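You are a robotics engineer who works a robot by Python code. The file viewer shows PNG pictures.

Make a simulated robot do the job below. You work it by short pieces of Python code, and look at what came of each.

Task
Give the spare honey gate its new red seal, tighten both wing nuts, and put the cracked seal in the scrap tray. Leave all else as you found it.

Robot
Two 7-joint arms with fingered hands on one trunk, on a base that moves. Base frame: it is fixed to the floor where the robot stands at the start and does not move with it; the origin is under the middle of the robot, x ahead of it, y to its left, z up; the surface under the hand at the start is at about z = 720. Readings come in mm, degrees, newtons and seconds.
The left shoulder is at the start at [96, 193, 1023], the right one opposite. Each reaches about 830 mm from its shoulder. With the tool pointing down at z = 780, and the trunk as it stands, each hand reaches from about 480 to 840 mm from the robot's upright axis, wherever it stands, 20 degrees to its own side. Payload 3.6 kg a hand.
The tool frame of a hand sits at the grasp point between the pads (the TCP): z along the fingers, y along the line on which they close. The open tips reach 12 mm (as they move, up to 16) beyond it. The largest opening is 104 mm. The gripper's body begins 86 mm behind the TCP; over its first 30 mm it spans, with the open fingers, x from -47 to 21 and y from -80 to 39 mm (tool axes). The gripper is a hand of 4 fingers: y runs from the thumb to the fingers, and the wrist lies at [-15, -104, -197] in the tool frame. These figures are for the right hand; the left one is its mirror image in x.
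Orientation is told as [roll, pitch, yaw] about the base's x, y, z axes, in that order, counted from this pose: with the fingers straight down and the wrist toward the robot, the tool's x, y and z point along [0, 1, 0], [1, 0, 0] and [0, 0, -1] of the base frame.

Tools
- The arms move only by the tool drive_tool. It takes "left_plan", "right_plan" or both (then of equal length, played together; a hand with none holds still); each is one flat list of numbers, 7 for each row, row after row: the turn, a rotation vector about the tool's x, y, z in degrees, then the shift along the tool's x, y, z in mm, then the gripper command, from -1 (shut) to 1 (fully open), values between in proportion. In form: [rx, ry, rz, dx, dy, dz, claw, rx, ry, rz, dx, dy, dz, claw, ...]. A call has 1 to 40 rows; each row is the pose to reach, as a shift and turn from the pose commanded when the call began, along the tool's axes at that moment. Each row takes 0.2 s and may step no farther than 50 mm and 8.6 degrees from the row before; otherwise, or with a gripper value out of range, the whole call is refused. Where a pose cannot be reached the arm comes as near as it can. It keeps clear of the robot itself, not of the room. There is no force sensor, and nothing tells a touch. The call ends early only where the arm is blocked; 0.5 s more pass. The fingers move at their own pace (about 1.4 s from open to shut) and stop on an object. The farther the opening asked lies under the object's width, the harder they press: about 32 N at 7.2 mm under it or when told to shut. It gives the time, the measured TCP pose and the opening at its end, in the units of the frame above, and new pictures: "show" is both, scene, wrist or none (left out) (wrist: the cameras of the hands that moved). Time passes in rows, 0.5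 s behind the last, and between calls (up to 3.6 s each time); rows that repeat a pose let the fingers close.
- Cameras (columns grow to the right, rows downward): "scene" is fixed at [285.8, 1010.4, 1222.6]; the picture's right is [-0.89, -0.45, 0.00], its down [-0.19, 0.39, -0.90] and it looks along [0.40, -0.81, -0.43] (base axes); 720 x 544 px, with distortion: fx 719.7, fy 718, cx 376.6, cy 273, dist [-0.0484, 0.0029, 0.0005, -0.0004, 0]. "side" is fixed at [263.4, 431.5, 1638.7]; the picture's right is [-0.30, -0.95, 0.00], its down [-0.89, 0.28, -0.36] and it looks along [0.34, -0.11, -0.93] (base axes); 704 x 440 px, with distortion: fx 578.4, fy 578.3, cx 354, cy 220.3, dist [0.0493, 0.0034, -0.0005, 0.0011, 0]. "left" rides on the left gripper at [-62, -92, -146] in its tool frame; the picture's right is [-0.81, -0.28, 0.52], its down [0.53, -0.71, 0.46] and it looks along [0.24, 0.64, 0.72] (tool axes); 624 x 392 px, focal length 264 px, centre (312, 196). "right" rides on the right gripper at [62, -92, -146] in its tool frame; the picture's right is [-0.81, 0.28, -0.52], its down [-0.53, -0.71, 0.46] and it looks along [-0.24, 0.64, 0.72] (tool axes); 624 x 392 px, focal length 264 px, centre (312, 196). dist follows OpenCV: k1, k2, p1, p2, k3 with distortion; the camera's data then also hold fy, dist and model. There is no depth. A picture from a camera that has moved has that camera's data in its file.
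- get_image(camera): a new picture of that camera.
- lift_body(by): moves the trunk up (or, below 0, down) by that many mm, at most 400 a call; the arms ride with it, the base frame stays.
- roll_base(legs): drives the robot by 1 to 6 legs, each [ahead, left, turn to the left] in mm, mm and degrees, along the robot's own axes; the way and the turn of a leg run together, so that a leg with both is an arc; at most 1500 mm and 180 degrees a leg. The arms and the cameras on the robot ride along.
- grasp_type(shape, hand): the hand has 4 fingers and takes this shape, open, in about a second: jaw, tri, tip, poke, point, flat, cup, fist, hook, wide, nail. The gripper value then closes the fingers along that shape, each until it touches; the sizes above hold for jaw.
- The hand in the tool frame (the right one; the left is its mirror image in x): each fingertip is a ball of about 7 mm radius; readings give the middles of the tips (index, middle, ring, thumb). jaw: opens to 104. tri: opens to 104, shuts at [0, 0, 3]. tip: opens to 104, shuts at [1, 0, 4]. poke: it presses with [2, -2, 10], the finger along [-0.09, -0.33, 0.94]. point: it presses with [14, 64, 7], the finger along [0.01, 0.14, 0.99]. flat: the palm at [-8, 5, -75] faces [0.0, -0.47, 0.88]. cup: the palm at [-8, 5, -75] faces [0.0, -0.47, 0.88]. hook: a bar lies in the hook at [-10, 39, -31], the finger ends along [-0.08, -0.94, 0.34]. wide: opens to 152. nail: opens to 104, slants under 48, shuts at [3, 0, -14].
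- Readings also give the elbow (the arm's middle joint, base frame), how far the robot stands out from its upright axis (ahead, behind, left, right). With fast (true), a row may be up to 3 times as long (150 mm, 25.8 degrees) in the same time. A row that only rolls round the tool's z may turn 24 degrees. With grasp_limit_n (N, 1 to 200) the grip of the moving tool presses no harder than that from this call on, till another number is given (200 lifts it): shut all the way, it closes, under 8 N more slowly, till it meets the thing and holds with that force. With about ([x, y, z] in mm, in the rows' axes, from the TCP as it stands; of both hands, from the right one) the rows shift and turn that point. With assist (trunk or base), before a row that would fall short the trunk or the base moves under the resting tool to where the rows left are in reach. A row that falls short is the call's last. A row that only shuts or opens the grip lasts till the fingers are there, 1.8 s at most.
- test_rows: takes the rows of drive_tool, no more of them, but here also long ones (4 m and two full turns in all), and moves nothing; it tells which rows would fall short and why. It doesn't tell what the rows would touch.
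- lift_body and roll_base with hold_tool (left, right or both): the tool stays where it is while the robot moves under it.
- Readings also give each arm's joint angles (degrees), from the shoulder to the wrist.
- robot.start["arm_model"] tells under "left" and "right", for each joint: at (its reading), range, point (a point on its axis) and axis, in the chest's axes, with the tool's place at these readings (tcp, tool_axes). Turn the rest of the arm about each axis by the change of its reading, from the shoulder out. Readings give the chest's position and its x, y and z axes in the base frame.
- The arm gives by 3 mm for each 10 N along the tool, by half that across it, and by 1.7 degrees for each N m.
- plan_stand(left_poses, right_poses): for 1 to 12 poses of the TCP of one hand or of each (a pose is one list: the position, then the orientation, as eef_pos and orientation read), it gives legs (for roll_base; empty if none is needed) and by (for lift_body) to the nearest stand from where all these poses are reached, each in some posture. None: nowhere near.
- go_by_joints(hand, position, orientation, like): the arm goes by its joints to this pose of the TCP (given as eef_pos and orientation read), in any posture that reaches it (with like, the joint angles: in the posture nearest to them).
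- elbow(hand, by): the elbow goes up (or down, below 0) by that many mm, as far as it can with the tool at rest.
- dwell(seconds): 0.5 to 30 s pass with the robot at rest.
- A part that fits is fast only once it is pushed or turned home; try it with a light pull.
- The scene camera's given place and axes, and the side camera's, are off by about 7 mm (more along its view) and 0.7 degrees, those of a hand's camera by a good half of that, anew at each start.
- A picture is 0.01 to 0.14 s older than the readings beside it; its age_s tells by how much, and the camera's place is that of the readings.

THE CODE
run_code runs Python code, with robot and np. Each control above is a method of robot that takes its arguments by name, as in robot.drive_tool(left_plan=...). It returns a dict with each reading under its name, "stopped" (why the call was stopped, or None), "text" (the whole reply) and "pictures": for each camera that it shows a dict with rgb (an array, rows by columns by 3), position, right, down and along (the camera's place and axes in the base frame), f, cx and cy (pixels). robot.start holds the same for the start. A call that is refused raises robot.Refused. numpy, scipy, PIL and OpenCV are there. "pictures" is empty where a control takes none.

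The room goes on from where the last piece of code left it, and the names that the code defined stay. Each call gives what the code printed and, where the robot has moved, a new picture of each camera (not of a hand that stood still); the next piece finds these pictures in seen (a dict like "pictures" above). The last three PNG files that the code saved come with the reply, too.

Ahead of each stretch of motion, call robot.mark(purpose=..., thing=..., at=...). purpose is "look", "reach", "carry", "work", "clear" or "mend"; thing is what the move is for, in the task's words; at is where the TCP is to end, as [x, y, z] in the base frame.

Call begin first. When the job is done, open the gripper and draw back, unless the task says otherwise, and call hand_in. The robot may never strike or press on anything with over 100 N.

Request:
begin()

```text
The code runs in /workdir/runs/start0.
time_s: 0.0
left_eef_pos: [353.8, 462.1, 954.5]
left_orientation: [0.0, 0.1, 0.0]
left_opening: 103.8
left_shape: jaw
left_fingertips: [[-6.3, 58.3, 3.5], [10.9, 59.0, 3.9], [28.0, 60.0, 0.2], [-0.1, -59.8, 1.7]]
left_joint angles: [5.9, 67.3, 77.0, 120.8, 86.6, -100.7, 8.8]
left_elbow: [54.9, 489.5, 936.5]
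right_eef_pos: [479.4, 73.6, 931.5]
right_orientation: [0.0, -0.1, -0.1]
right_opening: 103.6
right_shape: jaw
right_fingertips: [[6.0, 58.0, 3.3], [-10.7, 59.3, 4.2], [-28.7, 58.7, 0.0], [0.4, -58.4, 2.2]]
right_joint angles: [125.0, 7.6, -68.2, 110.4, -123.9, 114.5, -92.4]
right_elbow: [408.0, -206.1, 1023.2]
trunk travel left (down, up): [-250.0, 286.0]
robot x, y, heading: [1.0, -1.9, 0.1]
stands out: [555.0, 292.0, 564.0, 275.0]
chest position: [80.8, 0.3, 1033.7]
chest axes: [[0.8012, 0.0, -0.5984], [0.0, 1.0, 0.0], [0.5984, 0.0, 0.8012]]
at 0 s; pictures: scene, right, left, side
```

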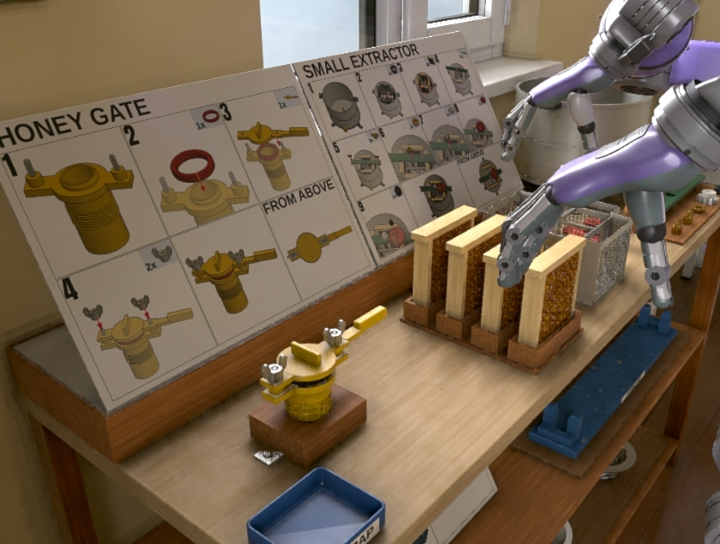

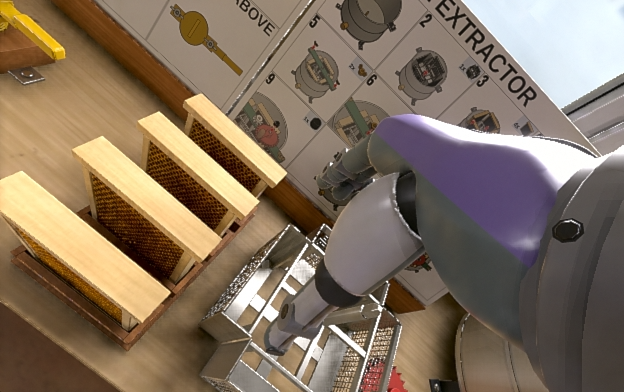

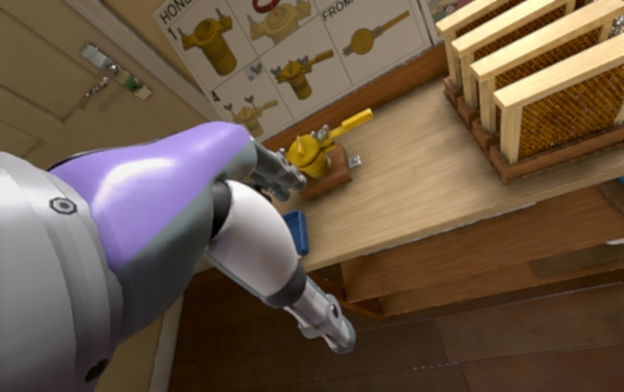

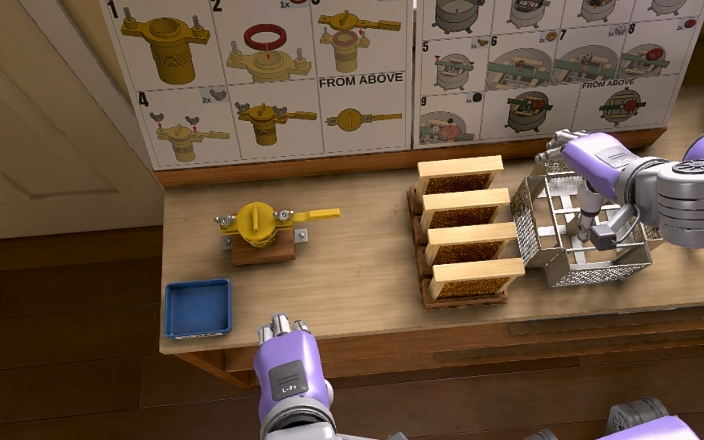

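```python
from PIL import Image
import numpy as np, cv2
print(robot.start.keys())
P=robot.start['pictures']
for k,v in P.items():
    print(k,{a:b for a,b in v.items() if a!='rgb'})
def crop(img,box,s,name):
    im=Image.fromarray(img).crop(box); im=im.resize((int(im.width*s),int(im.height*s)),Image.BICUBIC); im.save(name)
crop(P['scene']['rgb'],(0,60,380,410),3,'a.png')
crop(P['scene']['rgb'],(220,280,420,480),5,'b.png')
crop(P['side']['rgb'],(150,170,370,350),5,'c.png')
print(robot.start['arm_model'])
print(robot.start['text'])
```

```text
dict_keys(['stopped', 'text', 'time_s', 'left_eef_pos', 'left_orientation', 'left_opening', 'left_shape', 'left_fingertips', 'left_joint angles', 'left_elbow', 'right_eef_pos', 'right_orientation', 'right_opening', 'right_shape', 'right_fingertips', 'right_joint angles', 'right_elbow', 'trunk travel left (down, up)', 'robot x, y, heading', 'stands out', 'chest position', 'chest axes', 'pictures', 'arm_model'])
scene {'position': array([ 285.8, 1010.4, 1222.6]), 'right': array([-0.8935, -0.4491,  0.    ]), 'down': array([-0.1946,  0.3871, -0.9013]), 'along': array([ 0.4047, -0.8053, -0.4333]), 'f': 719.7, 'cx': 376.6, 'cy': 273.0, 'fy': 718.0, 'dist': array([-0.0484,  0.0029,  0.0005, -0.0004,  0.    ]), 'model': 'radial', 'age_s': 0.041}
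right {'position': array([ 385.6,  138. , 1079.7]), 'right': array([ 0.2743, -0.8104,  0.5177]), 'down': array([-0.7148, -0.532 , -0.4539]), 'along': array([ 0.6432, -0.2456, -0.7251]), 'f': 263.8, 'cx': 312.0, 'cy': 196.0, 'age_s': 0.021}
left {'position': array([ 261.5,  399.6, 1100.2]), 'right': array([-0.2765, -0.8103, -0.5166]), 'down': array([-0.7138,  0.5331, -0.4541]), 'along': array([ 0.6434,  0.2433, -0.7258]), 'f': 263.8, 'cx': 312.0, 'cy': 196.0, 'age_s': 0.033}
side {'position': array([ 263.4,  431.5, 1638.7]), 'right': array([-0.3033, -0.9529,  0.    ]), 'down': array([-0.89  ,  0.2832, -0.3573]), 'along': array([ 0.3405, -0.1084, -0.934 ]), 'f': 578.4, 'cx': 354.0, 'cy': 220.3, 'fy': 578.3, 'dist': array([ 0.0493,  0.0034, -0.0005,  0.0011,  0.    ]), 'model': 'radial', 'age_s': 0.025}
{'left': {'at': [5.86, 67.32, 76.99, 120.84, 86.64, -100.7, 8.8], 'range': [[-66.0, 170.0], [-23.0, 147.0], [-147.0, 147.0], [2.0, 144.0], [-164.0, 164.0], [-115.0, 115.0], [-172.0, 172.0]], 'point': [[20.0, 124.6, 0.0], [20.0, 192.6, 0.0], [23.7, 279.0, -35.9], [36.1, 491.4, -92.9], [47.7, 506.3, 1.9], [66.0, 476.8, 194.6], [118.8, 476.8, 179.2]], 'axis': [[0.0, -1.0, 0.0], [0.9948, 0.0, 0.102], [-0.0393, -0.9226, 0.3836], [0.9904, -0.0868, -0.1072], [-0.0934, 0.1504, -0.9842], [-0.0434, -0.9882, -0.1468], [-0.9601, 0.0006, 0.2798]], 'slides': [False, False, False, False, False, False, False], 'tcp': [267.7, 461.7, 99.1], 'tool_axes': [[0.0006, 1.0, 0.0], [0.8012, -0.0005, 0.5983], [0.5983, -0.0003, -0.8012]]}, 'right': {'at': [125.02, 7.62, -68.23, 110.37, -123.89, 114.53, -92.37], 'range': [[-66.0, 170.0], [-23.0, 147.0], [-147.0, 147.0], [2.0, 144.0], [-164.0, 164.0], [-115.0, 115.0], [-172.0, 172.0]], 'point': [[20.0, -124.6, 0.0], [20.0, -192.6, 0.0], [96.0, -205.0, 53.2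], [270.0, -207.1, 188.4], [255.3, -117.6, 221.9], [179.4, 60.4, 251.8], [232.2, 60.4, 236.4]], 'axis': [[0.0, -1.0, 0.0], [0.5739, 0.0, -0.8189], [0.8117, -0.1325, 0.5689], [-0.5732, -0.3676, 0.7323], [-0.3875, 0.9091, 0.153], [-0.2796, 0.0422, -0.9592], [0.96, -0.0003, -0.2799]], 'slides': [False, False, False, False, False, False, False], 'tcp': [381.1, 75.4, 156.3], 'tool_axes': [[0.0005, 1.0, 0.0008], [0.8013, -0.0009, 0.5983], [0.5983, 0.0003, -0.8013]]}}
time_s: 0.0
left_eef_pos: [353.8, 462.1, 954.5]
left_orientation: [0.0, 0.1, 0.0]
left_opening: 103.8
left_shape: jaw
left_fingertips: [[-6.3, 58.3, 3.5], [10.9, 59.0, 3.9], [28.0, 60.0, 0.2], [-0.1, -59.8, 1.7]]
left_joint angles: [5.9, 67.3, 77.0, 120.8, 86.6, -100.7, 8.8]
left_elbow: [54.9, 489.5, 936.5]
right_eef_pos: [479.4, 73.6, 931.5]
right_orientation: [0.0, -0.1, -0.1]
right_opening: 103.6
right_shape: jaw
right_fingertips: [[6.0, 58.0, 3.3], [-10.7, 59.3, 4.2], [-28.7, 58.7, 0.0], [0.4, -58.4, 2.2]]
right_joint angles: [125.0, 7.6, -68.2, 110.4, -123.9, 114.5, -92.4]
right_elbow: [408.0, -206.1, 1023.2]
trunk travel left (down, up): [-250.0, 286.0]
robot x, y, heading: [1.0, -1.9, 0.1]
stands out: [555.0, 292.0, 564.0, 275.0]
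chest position: [80.8, 0.3, 1033.7]
chest axes: [[0.8012, 0.0, -0.5984], [0.0, 1.0, 0.0], [0.5984, 0.0, 0.8012]]
at 0 s; pictures: a.png, b.png, c.png
```

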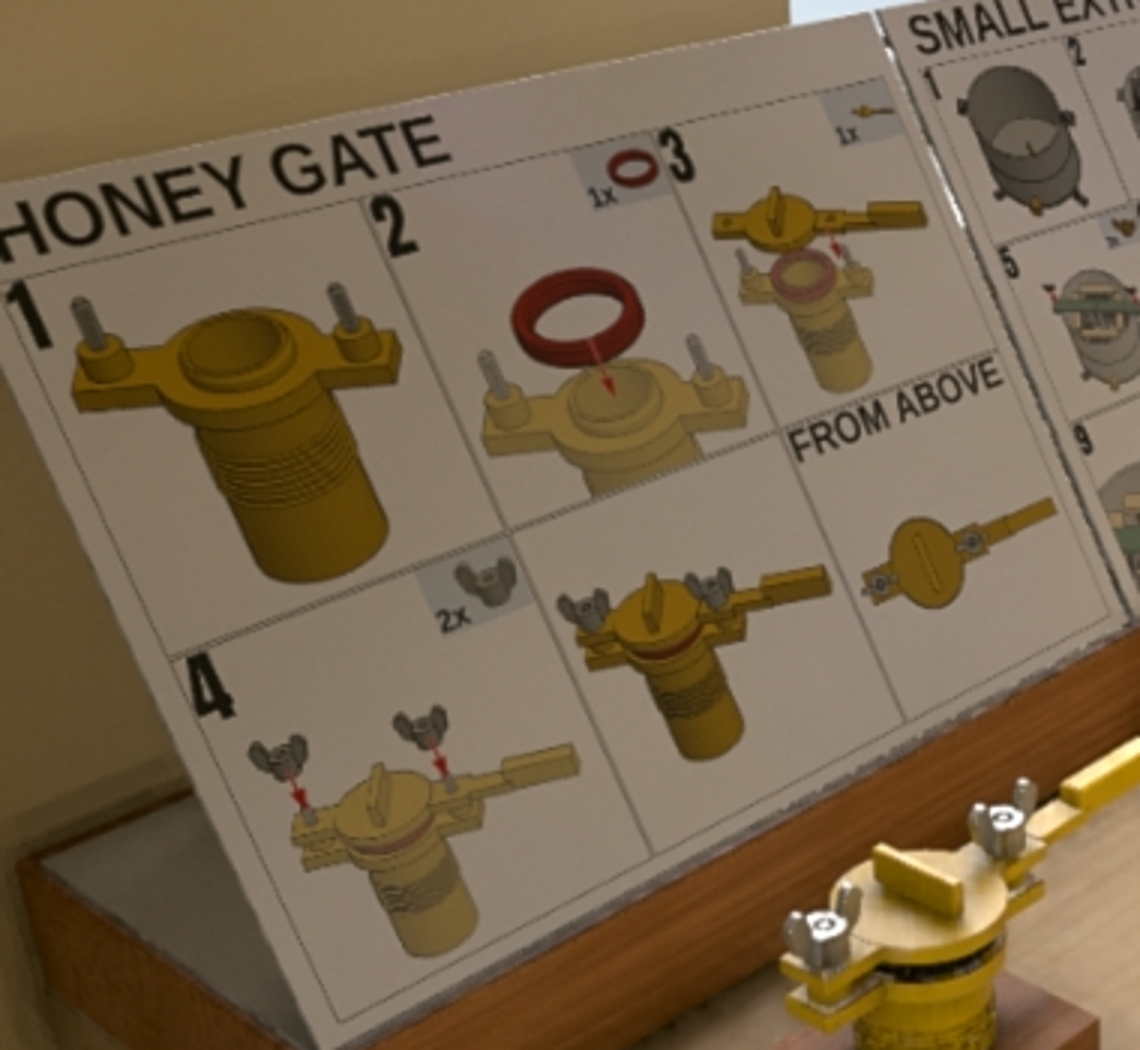

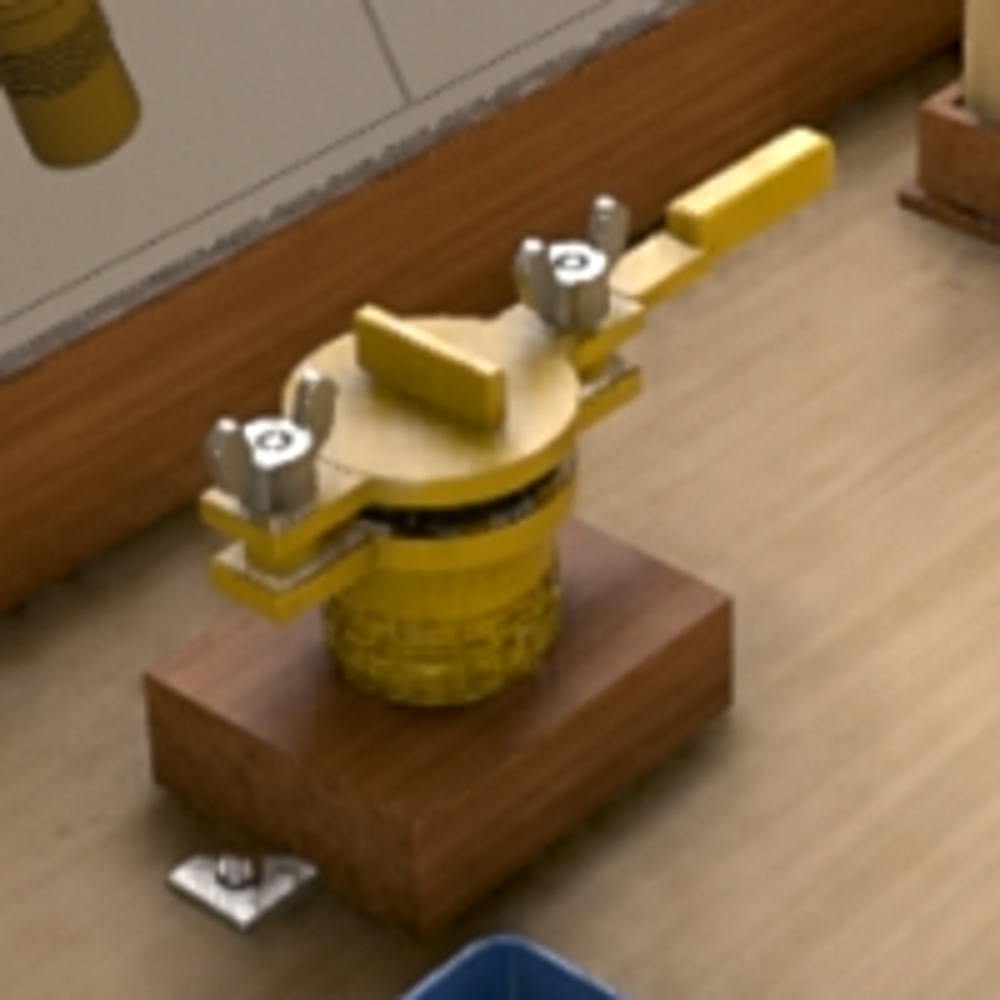

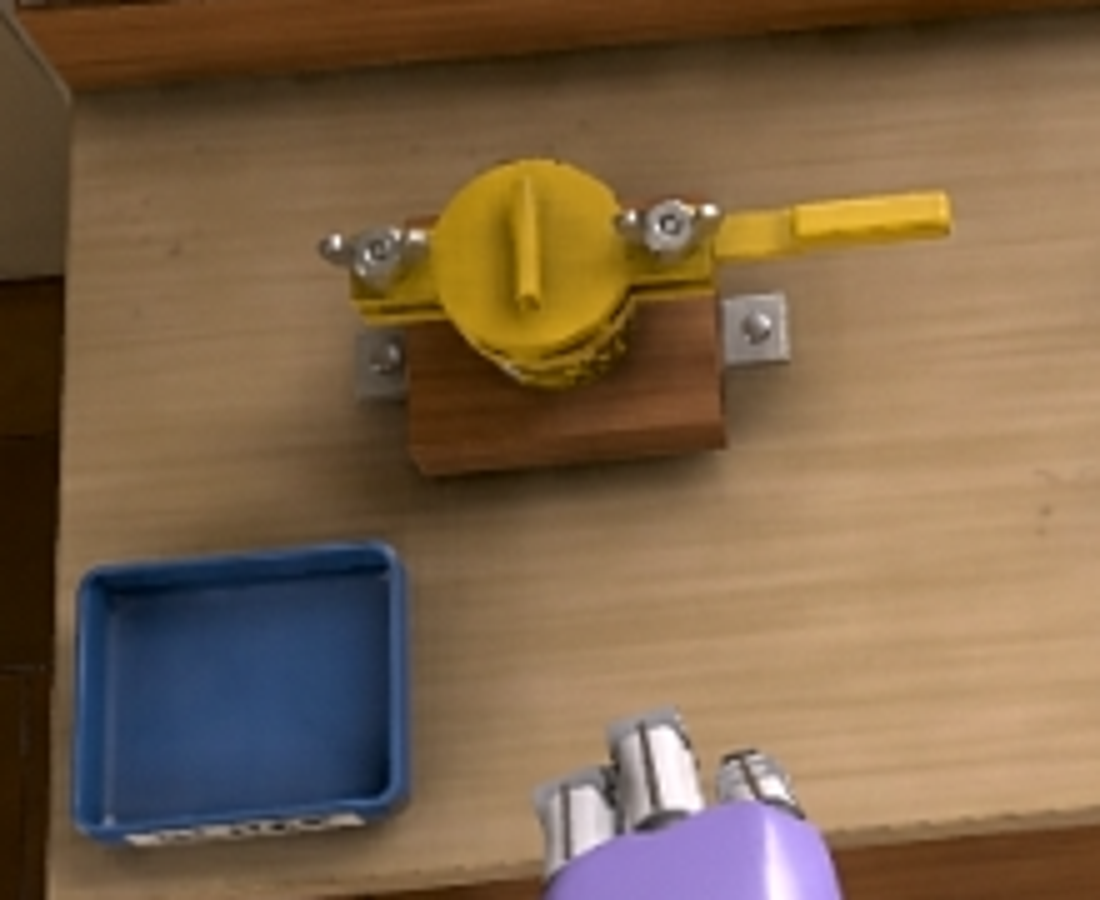

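```python
crop(P['scene']['rgb'],(470,60,720,340),4,'a.png')
crop(P['right']['rgb'],(180,180,500,392),3.5,'b.png')
crop(P['side']['rgb'],(400,60,704,340),3.5,'c.png')
```

```text
at 0 s; pictures: a.png, b.png, c.png
```

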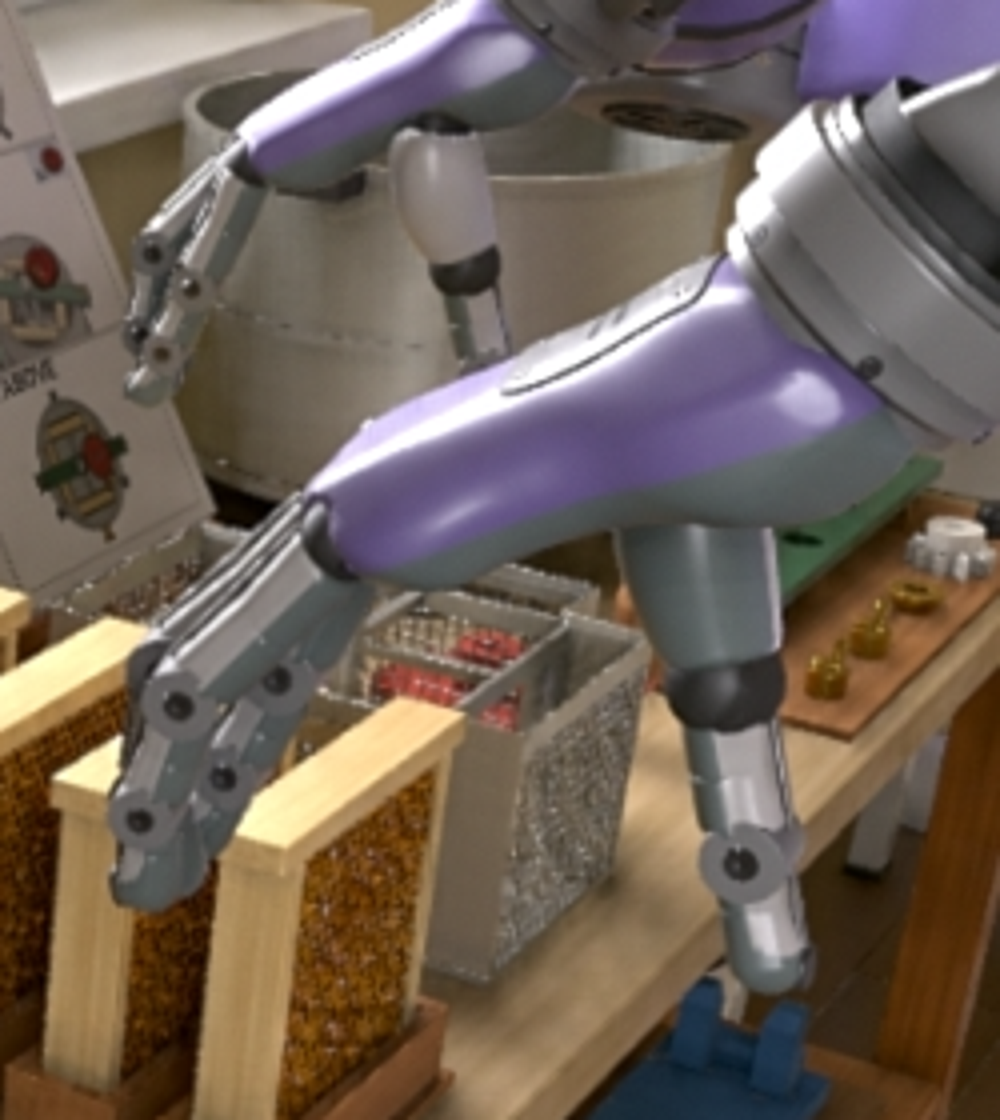

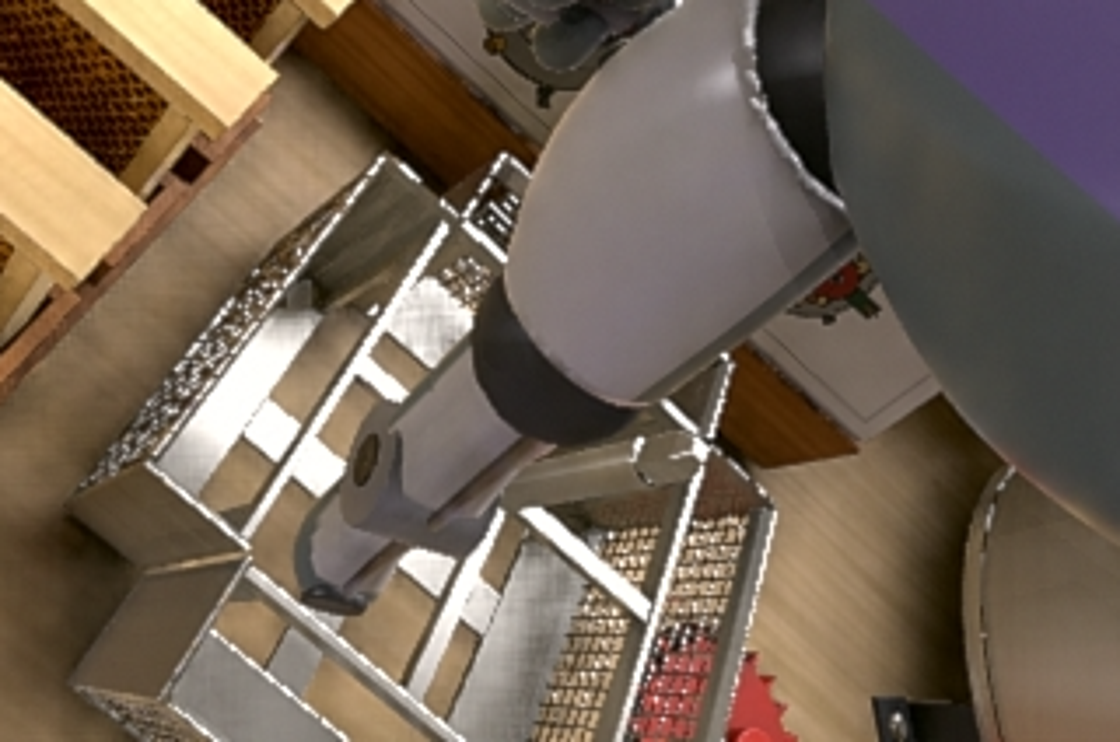

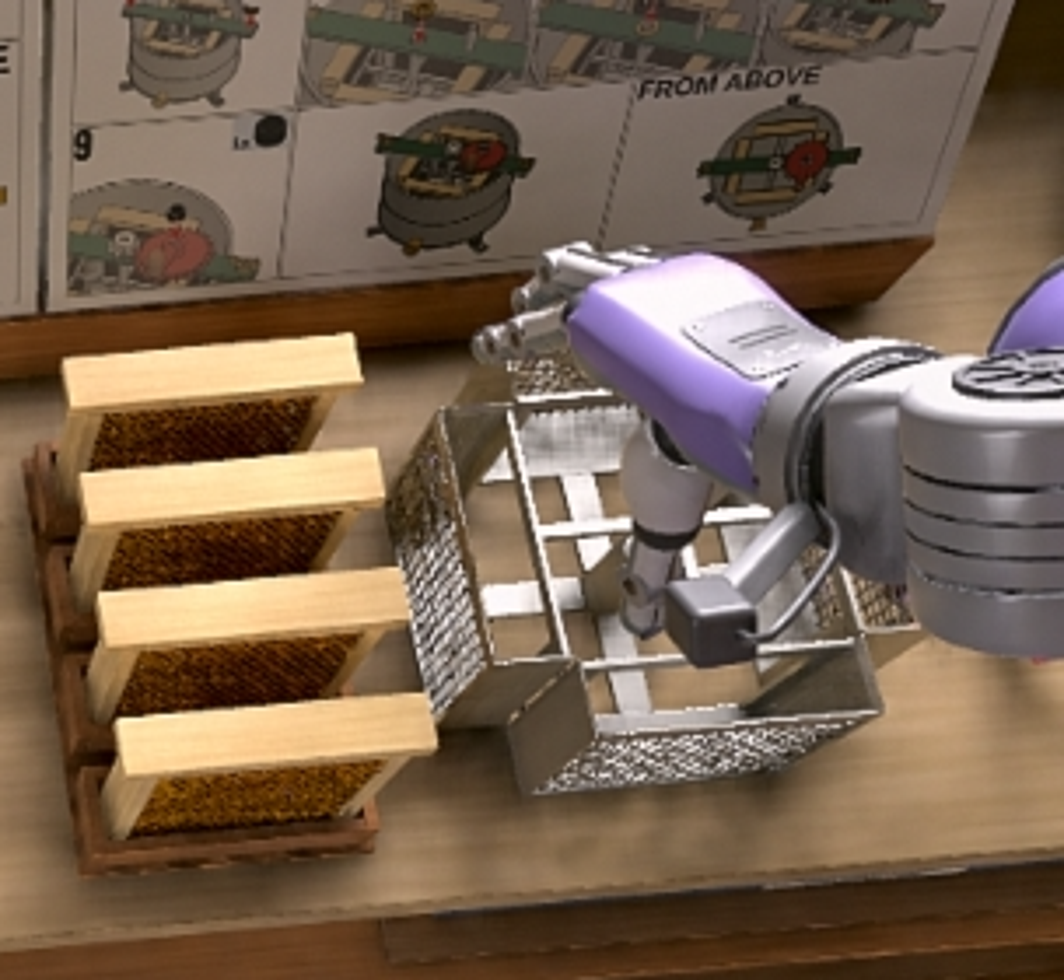

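```python
crop(P['scene']['rgb'],(400,280,720,544),3.5,'d.png')
crop(P['left']['rgb'],(200,0,624,392),2.5,'e.png')
crop(P['scene']['rgb'],(290,20,530,280),4,'f.png')
```

```text
at 0 s; pictures: d.png, e.png, f.png
```

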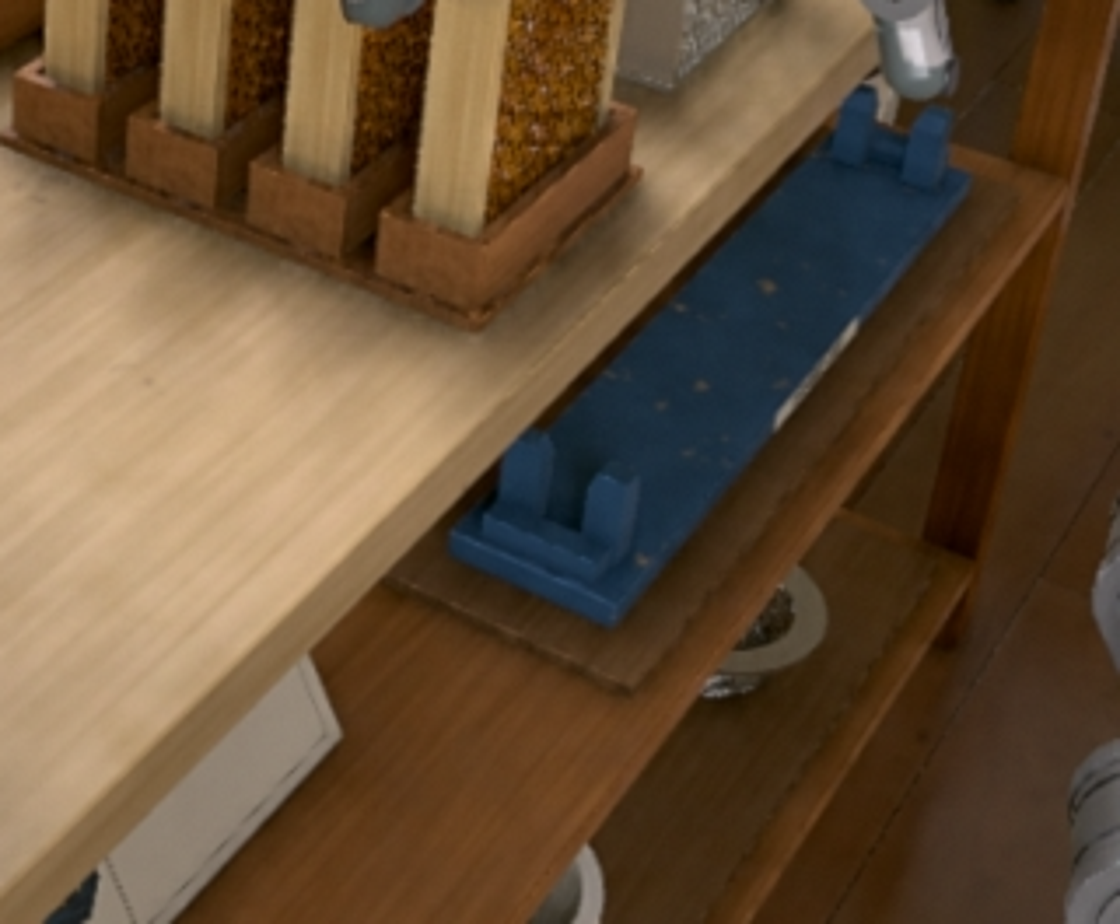

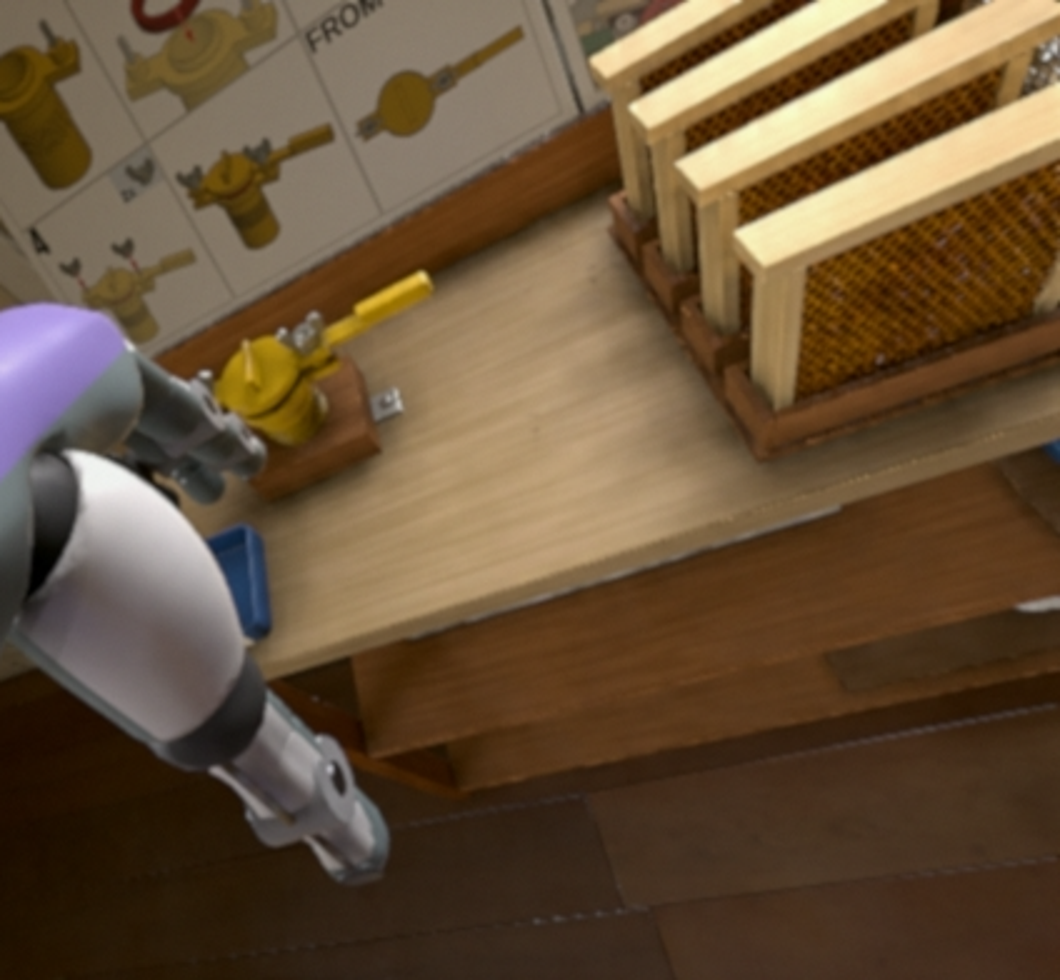

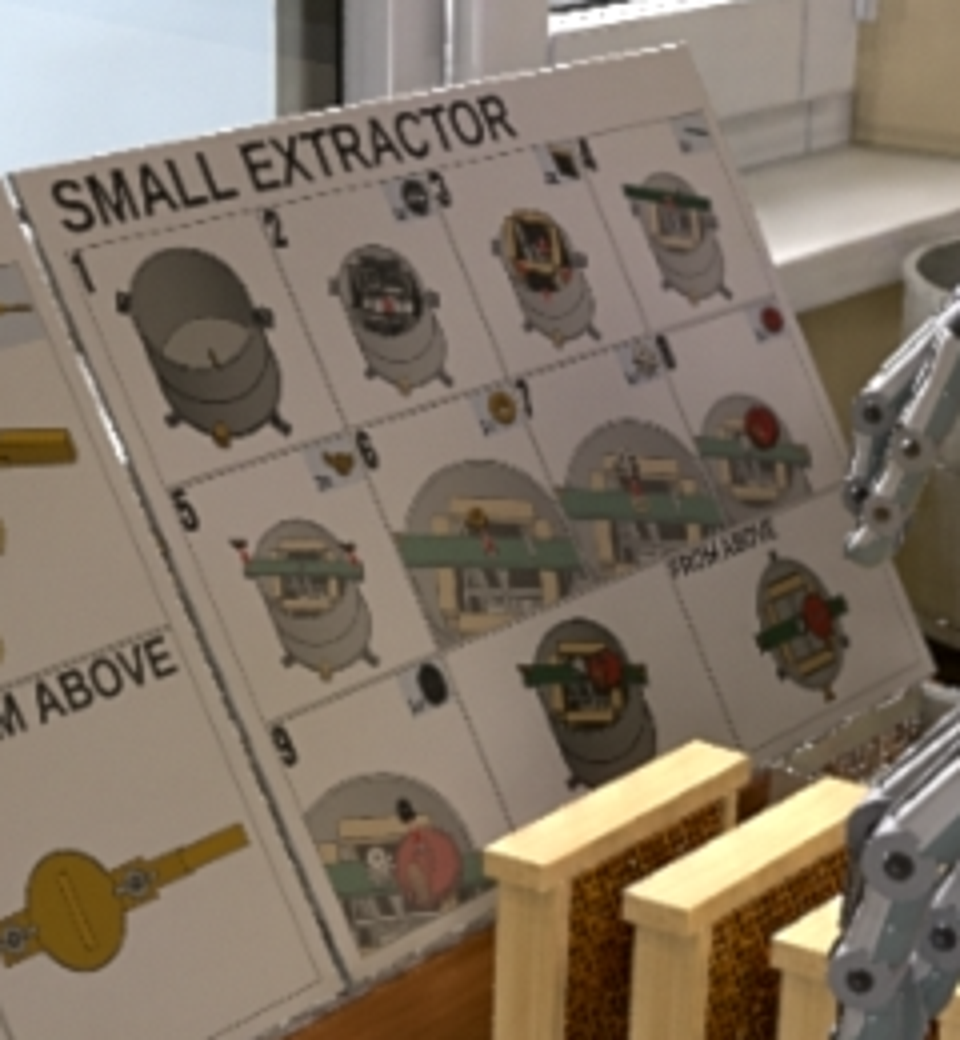

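```python
def redmask(img):
    f=img.astype(float)+1
    return (f[...,0]>60)&(f[...,0]/f[...,1]>2.3)&(f[...,1]/f[...,2]<1.6)
outs=[]
for k in ['scene','side','left','right']:
    img=P[k]['rgb']; m=redmask(img)
    n,lab,st,cen=cv2.connectedComponentsWithStats(cv2.dilate(m.astype(np.uint8),np.ones((3,3))))
    print(k,[(tuple(np.round(c).astype(int)),s[4]) for c,s in zip(cen[1:],st[1:]) if s[4]>20])
def gam(img,g=0.6): return (255*(img/255.)**g).astype(np.uint8)
crop(gam(P['scene']['rgb']),(0,0,720,544),2,'a.png')
crop(gam(P['side']['rgb']),(0,0,704,440),2,'b.png')
crop(gam(P['right']['rgb']),(0,0,624,392),2,'c.png')
```

```text
scene [((np.int64(208), np.int64(112)), np.int32(23)), ((np.int64(216), np.int64(118)), np.int32(21)), ((np.int64(480), np.int64(126)), np.int32(55)), ((np.int64(203), np.int64(159)), np.int32(279)), ((np.int64(198), np.int64(177)), np.int32(43)), ((np.int64(146), np.int64(314)), np.int32(26)), ((np.int64(100), np.int64(326)), np.int32(33))]
side [((np.int64(691), np.int64(22)), np.int32(62)), ((np.int64(273), np.int64(30)), np.int32(228)), ((np.int64(360), np.int64(32)), np.int32(23)), ((np.int64(274), np.int64(44)), np.int32(49)), ((np.int64(266), np.int64(45)), np.int32(22)), ((np.int64(655), np.int64(53)), np.int32(130)), ((np.int64(541), np.int64(103)), np.int32(21))]
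left [((np.int64(271), np.int64(5)), np.int32(24))]
right [((np.int64(380), np.int64(373)), np.int32(35)), ((np.int64(396), np.int64(383)), np.int32(278)), ((np.int64(371), np.int64(385)), np.int32(52))]
at 0 s; pictures: a.png, b.png, c.png
```

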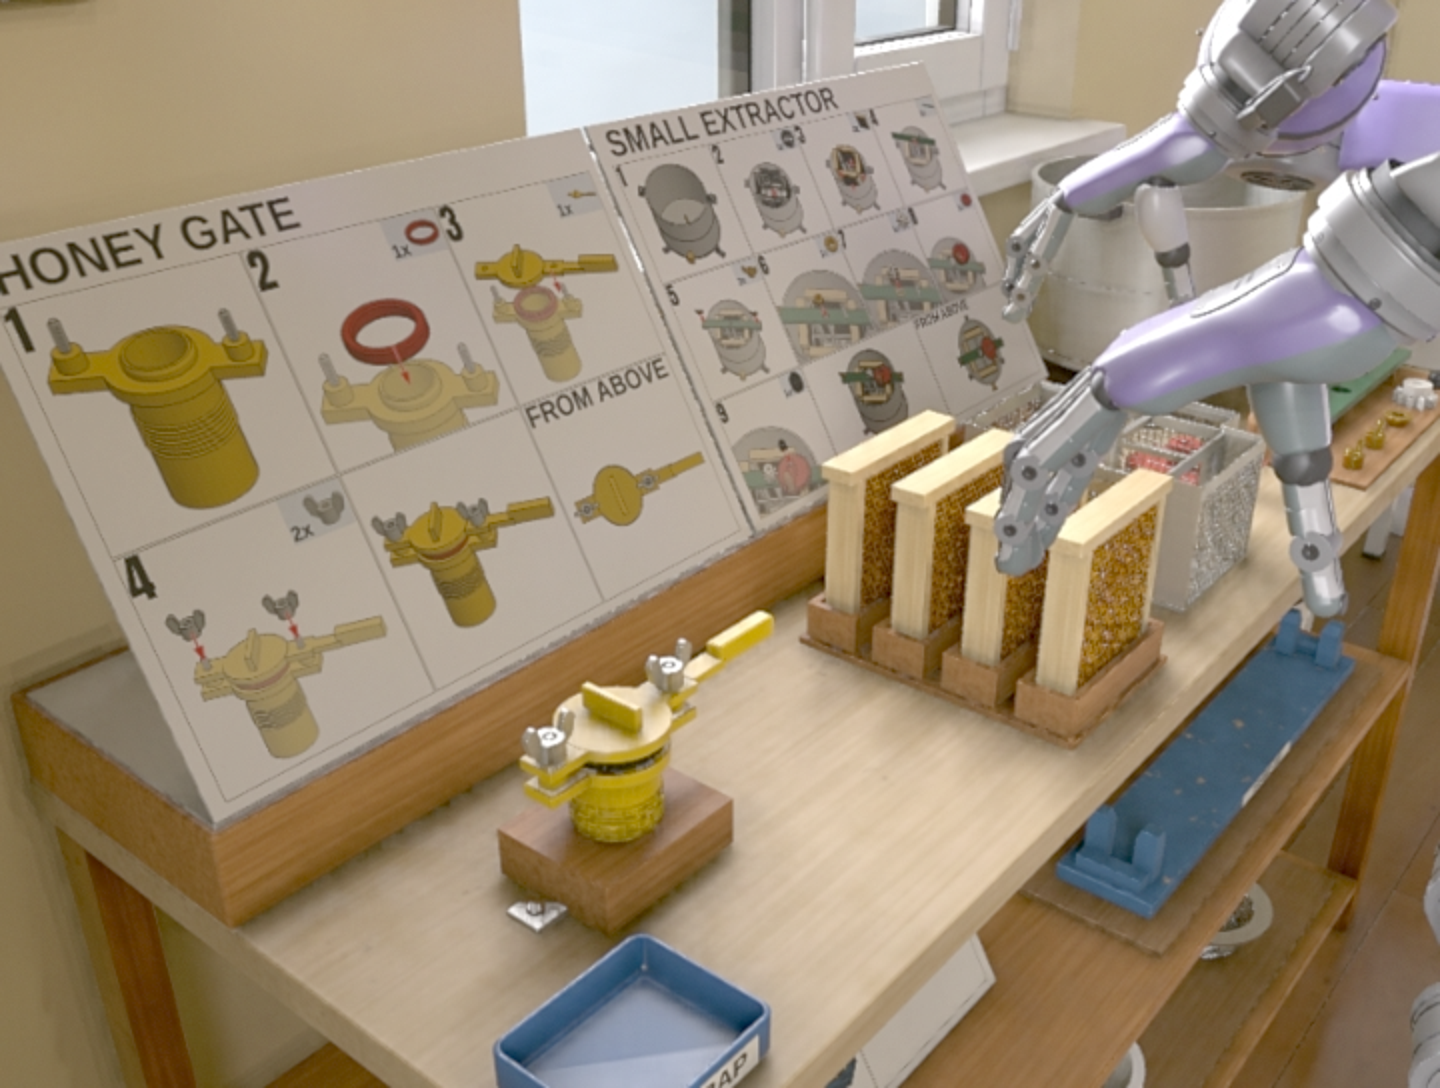

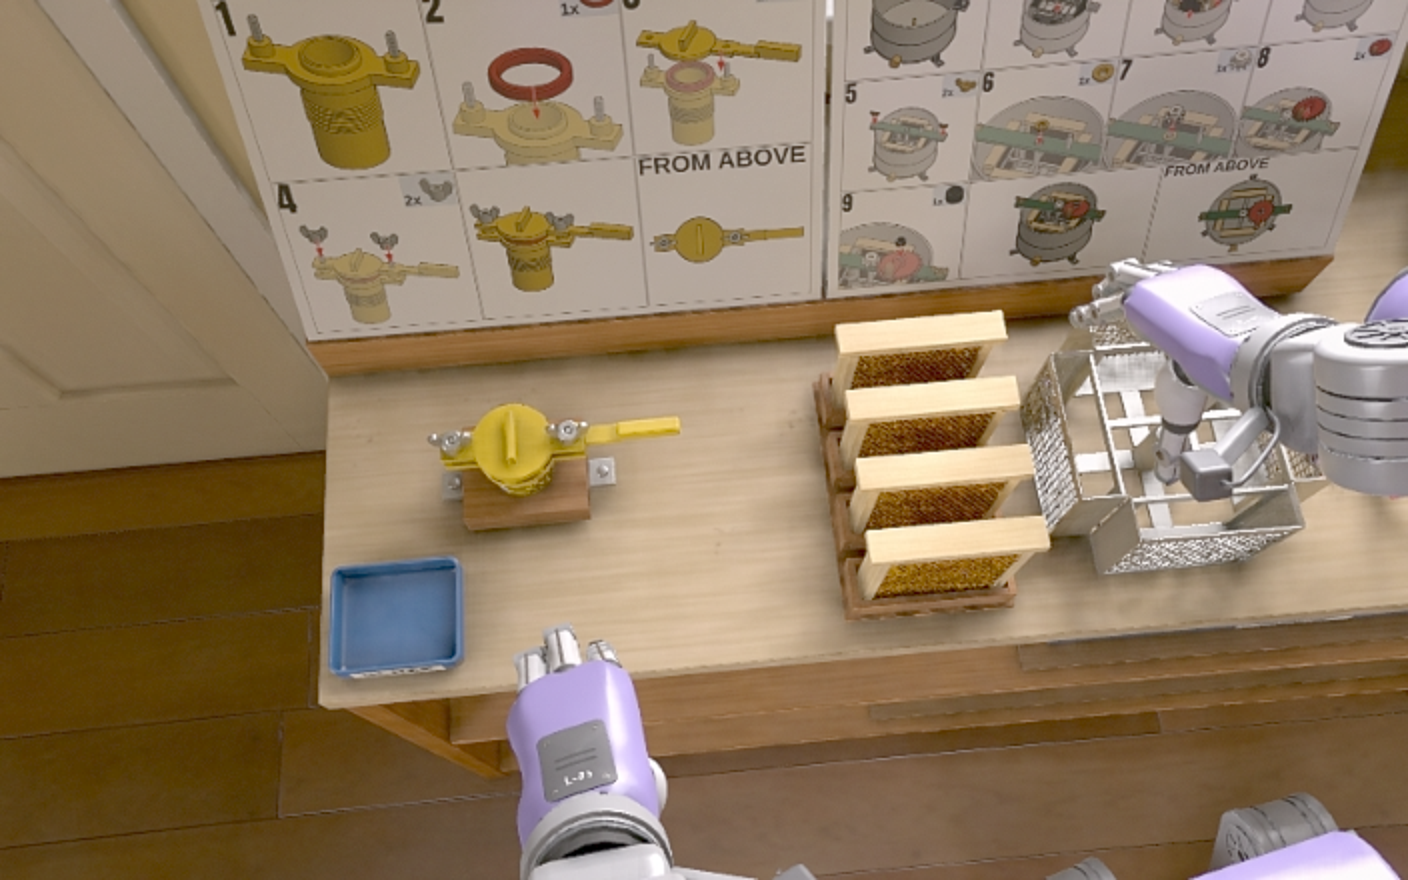

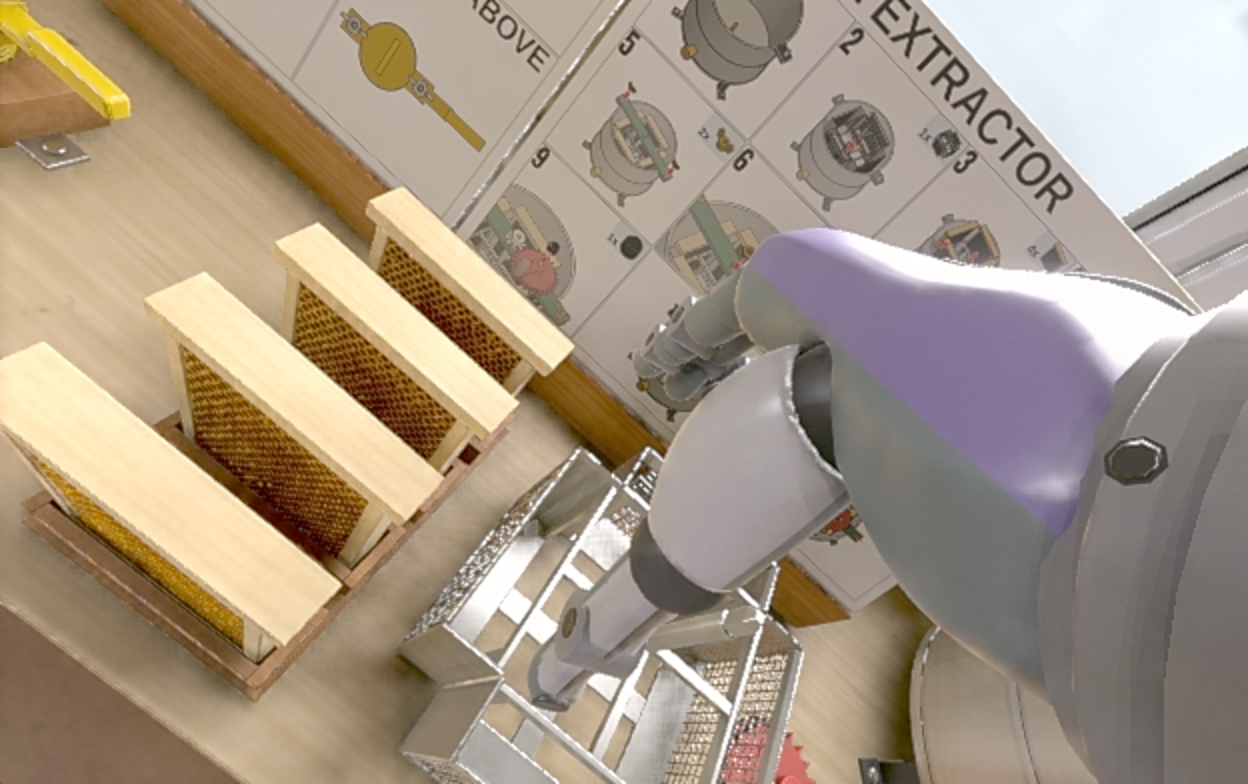

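```python
from scipy.spatial.transform import Rotation as Rot
from scipy.optimize import least_squares
def camR(c):
    R=np.array([c['right'],c['down'],c['along']],float)
    U,_,Vt=np.linalg.svd(R); return U@Vt
def Kd(c):
    K=np.array([[c['f'],0,c['cx']],[0,c.get('fy',c['f']),c['cy']],[0,0,1.]])
    d=np.array(c.get('dist',np.zeros(5)),float); return K,d
def proj(c,X):
    X=np.atleast_2d(np.array(X,float)); K,d=Kd(c)
    Xc=(X-np.array(c['position']))@camR(c).T
    p,_=cv2.projectPoints(Xc,np.zeros(3),np.zeros(3),K,d); return p.reshape(-1,2)
def ray(c,uv):
    K,d=Kd(c); p=cv2.undistortPoints(np.array([[uv]],float),K,d).ravel()
    v=camR(c).T@np.array([p[0],p[1],1]); return np.array(c['position'],float),v/np.linalg.norm(v)
def onz(c,uv,z):
    o,v=ray(c,uv); return o+v*(z-o[2])/v[2]
def tri(obs):
    A=np.zeros((3,3));b=np.zeros(3)
    for c,uv in obs:
        o,v=ray(c,uv); M=np.eye(3)-np.outer(v,v); A+=M;b+=M@o
    X=np.linalg.solve(A,b)
    return X,[np.round(proj(c,X)[0]-uv,1) for c,uv in obs]
np.set_printoptions(precision=1,suppress=True)
S,D,L,Rr=P['scene'],P['side'],P['left'],P['right']
def sc(u,v): return (220+u/5-0.4,280+v/5-0.4)
def sd(u,v): return (150+u/5-0.4,170+v/5-0.4)
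pts={'nutL':(sc(274,439),sd(376,249)),'nutR':(sc(571,261),sd(669,223)),
'ribfront':(sc(497,372),sd(527,297)),'ribback':(sc(364,309),sd(523,180)),
'handle_end':(sc(818,135),sd(945,207)),
'blockFL':(sc(420,820),sd(410,445)),'blockFR':(sc(733,598),sd(722,420)),
'screwL':(sc(236,868),sd(385,355)),
'wingLL':(sc(227,425),sd(335,244)),'wingLR':(sc(313,377),sd(415,238)),'wingRL':(sc(532,243),sd(627,218)),'wingRR':(sc(604,202),sd(708,212))}
for k,(a,b) in pts.items():
    print(k,*tri([(S,a),(D,b)]))
for uv in [(160,353),(164,188),(704,305),(166,282),(231,279),(231,330),(166,338)]:
    print(uv,onz(D,uv,720))
for uv in [(677,232),(688,218),(699,209),(708,200),(600,240)]:
    print(uv,onz(S,uv,728))
print(onz(Rr,(392,390),728))
```

```text
nutL [629.1 525.1 832.7] [array([10.9,  4.9]), array([-4.5, -6.4])]
nutR [611.2 439.1 832.4] [array([10.4,  4.5]), array([-4.3, -6.8])]
ribfront [601.1 485.7 833.6] [array([11.5,  5. ]), array([-4.6, -7.1])]
ribback [637.7 477.8 834. ] [array([11. ,  4.9]), array([-4.7, -6.8])]
handle_end [592.9 357.6 828.1] [array([9.8, 4.1]), array([-4.1, -6.9])]
blockFL [591.8 537.2 762. ] [array([10.9,  4.6]), array([-3.9, -6.2])]
blockFR [571.7 440.6 759.5] [array([10.8,  4.4]), array([-3.9, -6.8])]
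screwL [634.1 541.3 736.8] [array([10.9,  4.7]), array([-4.1, -6.1])]
wingLL [631.3 535.7 841. ] [array([11.7,  5.3]), array([-4.9, -6.8])]
wingLR [626.6 512.7 840.2] [array([11.7,  5.2]), array([-4.9, -7. ])]
wingRL [613.1 450.7 842.1] [array([11.1,  4.8]), array([-4.6, -7.1])]
wingRR [608.6 427.3 841.1] [array([11.3,  4.8]), array([-4.7, -7.4])]
(160, 353) [479.4 679.1 720. ]
(164, 188) [754.9 620.  720. ]
(704, 305) [ 293.9 -158.3  720. ]
(166, 282) [588.6 648.9 720. ]
(231, 279) [561.4 547.6 720. ]
(231, 330) [480.3 566.5 720. ]
(166, 338) [499.3 666.  720. ]
(677, 232) [ 337.1 -308.7  728. ]
(688, 218) [ 325.6 -393.4  728. ]
(699, 209) [ 310.6 -456.1  728. ]
(708, 200) [ 298.2 -521.2  728. ]
(600, 240) [ 456.2 -206.3  728. ]
[ 463.9 -206.1  728. ]
at 0 s; pictures: none, as the robot has not moved
```

```python
R0=np.array([[0,1,0],[1,0,0],[0,0,-1.]])
def ori2R(o): return Rot.from_euler('xyz',o,degrees=True).as_matrix()@R0
def R2ori(R): return Rot.from_matrix(R@R0.T).as_euler('xyz',degrees=True)
def Ryaw(y): return ori2R([0,0,y])
last=dict(robot.start)
def meas(h,r=None):
    r=r or last
    return np.array(r[h+'_eef_pos'],float),ori2R(r[h+'_orientation'])
AM=robot.start['arm_model']
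def fk_chest(h,q):
    m=AM[h]; R=np.eye(3); t=np.zeros(3); pts=[]
    for i in range(7):
        a=np.array(m['axis'][i]); a/=np.linalg.norm(a); p=np.array(m['point'][i])
        pts.append(R@p+t)
        Ri=Rot.from_rotvec(a*np.radians(q[i]-m['at'][i])).as_matrix()
        t=R@(p-Ri@p)+t; R=R@Ri
    return R@np.array(m['tcp'])+t, R@np.array(m['tool_axes']).T, pts
def chest(r=None):
    r=r or last
    return np.array(r['chest position'],float),np.array(r['chest axes'],float).T
def fk(h,q,ch=None):
    cp,cR=ch or chest(); p,R,pts=fk_chest(h,q)
    return cp+cR@p,cR@R,[cp+cR@x for x in pts]
for h in ['left','right']:
    p,R,pts=fk(h,last[h+'_joint angles']); print(p,R2ori(R)); print(np.array(pts))
# drum
print('foot',onz(Rr,(437,385),725))
for uv in [(457,360),(463,320),(465,390)]: print(onz(Rr,uv,770),onz(Rr,uv,740))
for uv in [(516,87),(652,98),(590,105),(545,79)]:
    o,v=ray(S,uv); print(uv,[o+v*(y-o[1])/v[1] for y in (-250,-350,-450)])
for uv in [(417,163),(500,156),(432,266),(521,259)]:
    print('frames',uv,onz(D,uv,860))
print(tri([(S,(411,233)),(D,(417,163))]),tri([(S,(585,240)),(D,(524,268))]))
```

```text
[354.6 462.3 953.1] [-0. -0.  0.]
[[  96.8  124.9 1021.7]
 [  96.8  192.9 1021.7]
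 [  78.3  279.3  990.7]
 [  54.1  491.7  937.6]
 [ 120.1  506.7 1006.6]
 [ 250.   477.4 1150.2]
 [ 283.1  477.4 1106.3]]
[479.5  76.  930.9] [0.1 0.  0. ]
[[  96.8 -124.3 1021.7]
 [  96.8 -192.3 1021.7]
 [ 189.6 -204.7 1018.8]
 [ 409.9 -206.7 1023. ]
 [ 418.1 -117.2 1058.7]
 [ 375.    60.7 1128.1]
 [ 408.1   60.8 1084.2]]
foot [ 500.6 -307.3  725. ]
[ 535.4 -299.8  770. ] [ 549.9 -342.2  740. ]
[ 609.5 -324.7  770. ] [ 631.2 -369.5  740. ]
[ 498.5 -313.8  770. ] [ 509.5 -357.5  740. ]
(516, 87) [array([ 642.7, -250. ,  970.9]), array([ 671. , -350. ,  950.9]), array([ 699.3, -450. ,  930.9])]
(652, 98) [array([ 411.4, -250. ,  974.9]), array([ 421.3, -350. ,  955.3]), array([ 431.3, -450. ,  935.6])]
(590, 105) [array([ 510.4, -250. ,  952.7]), array([ 528.2, -350. ,  931.3]), array([ 546. , -450. ,  909.8])]
(545, 79) [array([ 592.3, -250. ,  989.4]), array([ 616.6, -350. ,  970.9]), array([ 640.9, -450. ,  952.4])]
frames (417, 163) [606.2 223.5 860. ]
frames (500, 156) [579.2 101.4 860. ]
frames (432, 266) [449.1 258.  860. ]
frames (521, 259) [421.2 136.2 860. ]
(array([617. , 227.2, 866.1]), [array([9.3, 3.8]), array([-4.4, -7.4])]) (array([416.8, 139.5, 864. ]), [array([7.4, 2. ]), array([-3.1, -6.3])])
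at 0 s; pictures: none, as the robot has not moved
```

```python
def handcam(h,p,R):
    c0=P[h]; p0,Rm=meas(h,robot.start)
    off=Rm.T@(np.array(c0['position'])-p0); ax=camR(c0)@Rm
    A=ax@R.T
    return dict(position=p+R@off,right=A[0],down=A[1],along=A[2],f=c0['f'],cx=c0['cx'],cy=c0['cy'])
maskR=np.zeros((392,624),np.uint8)
cv2.fillPoly(maskR,[np.array([(265,345),(316,280),(330,225),(315,180),(370,135),(400,113),(600,155),(624,150),(624,392),(535,392),(520,345),(440,290),(425,250),(360,300),(280,356)])],1)
def cover(p,R):
    c=handcam('right',np.array(p,float),R); s=''
    for x in range(700,200,-50):
        for y in range(0,-801,-50):
            X=np.array([x,y,730.]); u,v=proj(c,X)[0]
            ok=(X-c['position'])@c['along']>0 and 0<=u<624 and 0<=v<392
            s+=('h' if maskR[int(v),int(u)] else '#') if ok else '.'
        s+=' %d\n'%x
    print(p,R2ori(R));print(s)
cover([400,-330,1030],Ryaw(-50))
cover([330,-450,1030],Ryaw(-45))
cover([350,-380,1030],Ryaw(-70))
from scipy.spatial.transform import Slerp
def rows_from(p0,Rc,poses):
    out=[]
    for p,R,g in poses:
        out+=list(Rot.from_matrix(Rc.T@R).as_rotvec(degrees=True))+list(Rc.T@(np.array(p)-p0))+[float(g)]
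    return [float(x) for x in out]
p0,Rc=meas('right')
for tp,ty in [([330,-450,1030],-45),([350,-380,1030],-70)]:
    print(robot.test_rows(right_plan=rows_from(p0,Rc,[([440,-100,1030],Ryaw(ty/3),1),(tp,Ryaw(ty),1)]))['text'])
```

```text
[400, -330, 1030] [  0.   0. -50.]
....############# 700
...############## 650
...#############h 600
...##########hhhh 550
...##########hhhh 500
...##########hhhh 450
...#########hhhhh 400
.....#####hhhhhhh 350
......##hhhhhhhhh 300
........######### 250

[330, -450, 1030] [  0.   0. -45.]
.....############ 700
.....############ 650
.....############ 600
.....############ 550
.....###########h 500
.....##########hh 450
.....##########hh 400
.....#########hhh 350
......#######hhhh 300
........###hhhhhh 250

[350, -380, 1030] [  0.   0. -70.]
.......########## 700
......########### 650
......########### 600
.....############ 550
.....############ 500
....############# 450
.....############ 400
......#########hh 350
......########hhh 300
.......#####hhhhh 250

right hand would fall short: row 2 (row 2: joint 1, 6 at its end (1 is at the shoulder); short by 150.0 mm and 12.0 degrees; another posture of the arm reaches the last pose; with assist the robot looks for a place from which the rows are in reach)
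right fingertips at the last pose, as now bent (base frame): [[375.0, -485.0, 1027.0], [364.0, -498.0, 1026.0], [352.0, -510.0, 1030.0], [288.0, -407.0, 1028.0]]
right hand would fall short: row 2 (row 2: joint 1, 6 at its end (1 is at the shoulder); short by 181.0 mm and 29.0 degrees; another posture of the arm reaches the last pose; with assist the robot looks for a place from which the rows are in reach)
right fingertips at the last pose, as now bent (base frame): [[376.0, -431.0, 1027.0], [360.0, -438.0, 1026.0], [344.0, -443.0, 1030.0], [330.0, -323.0, 1028.0]]
at 0 s; pictures: scene, side
```

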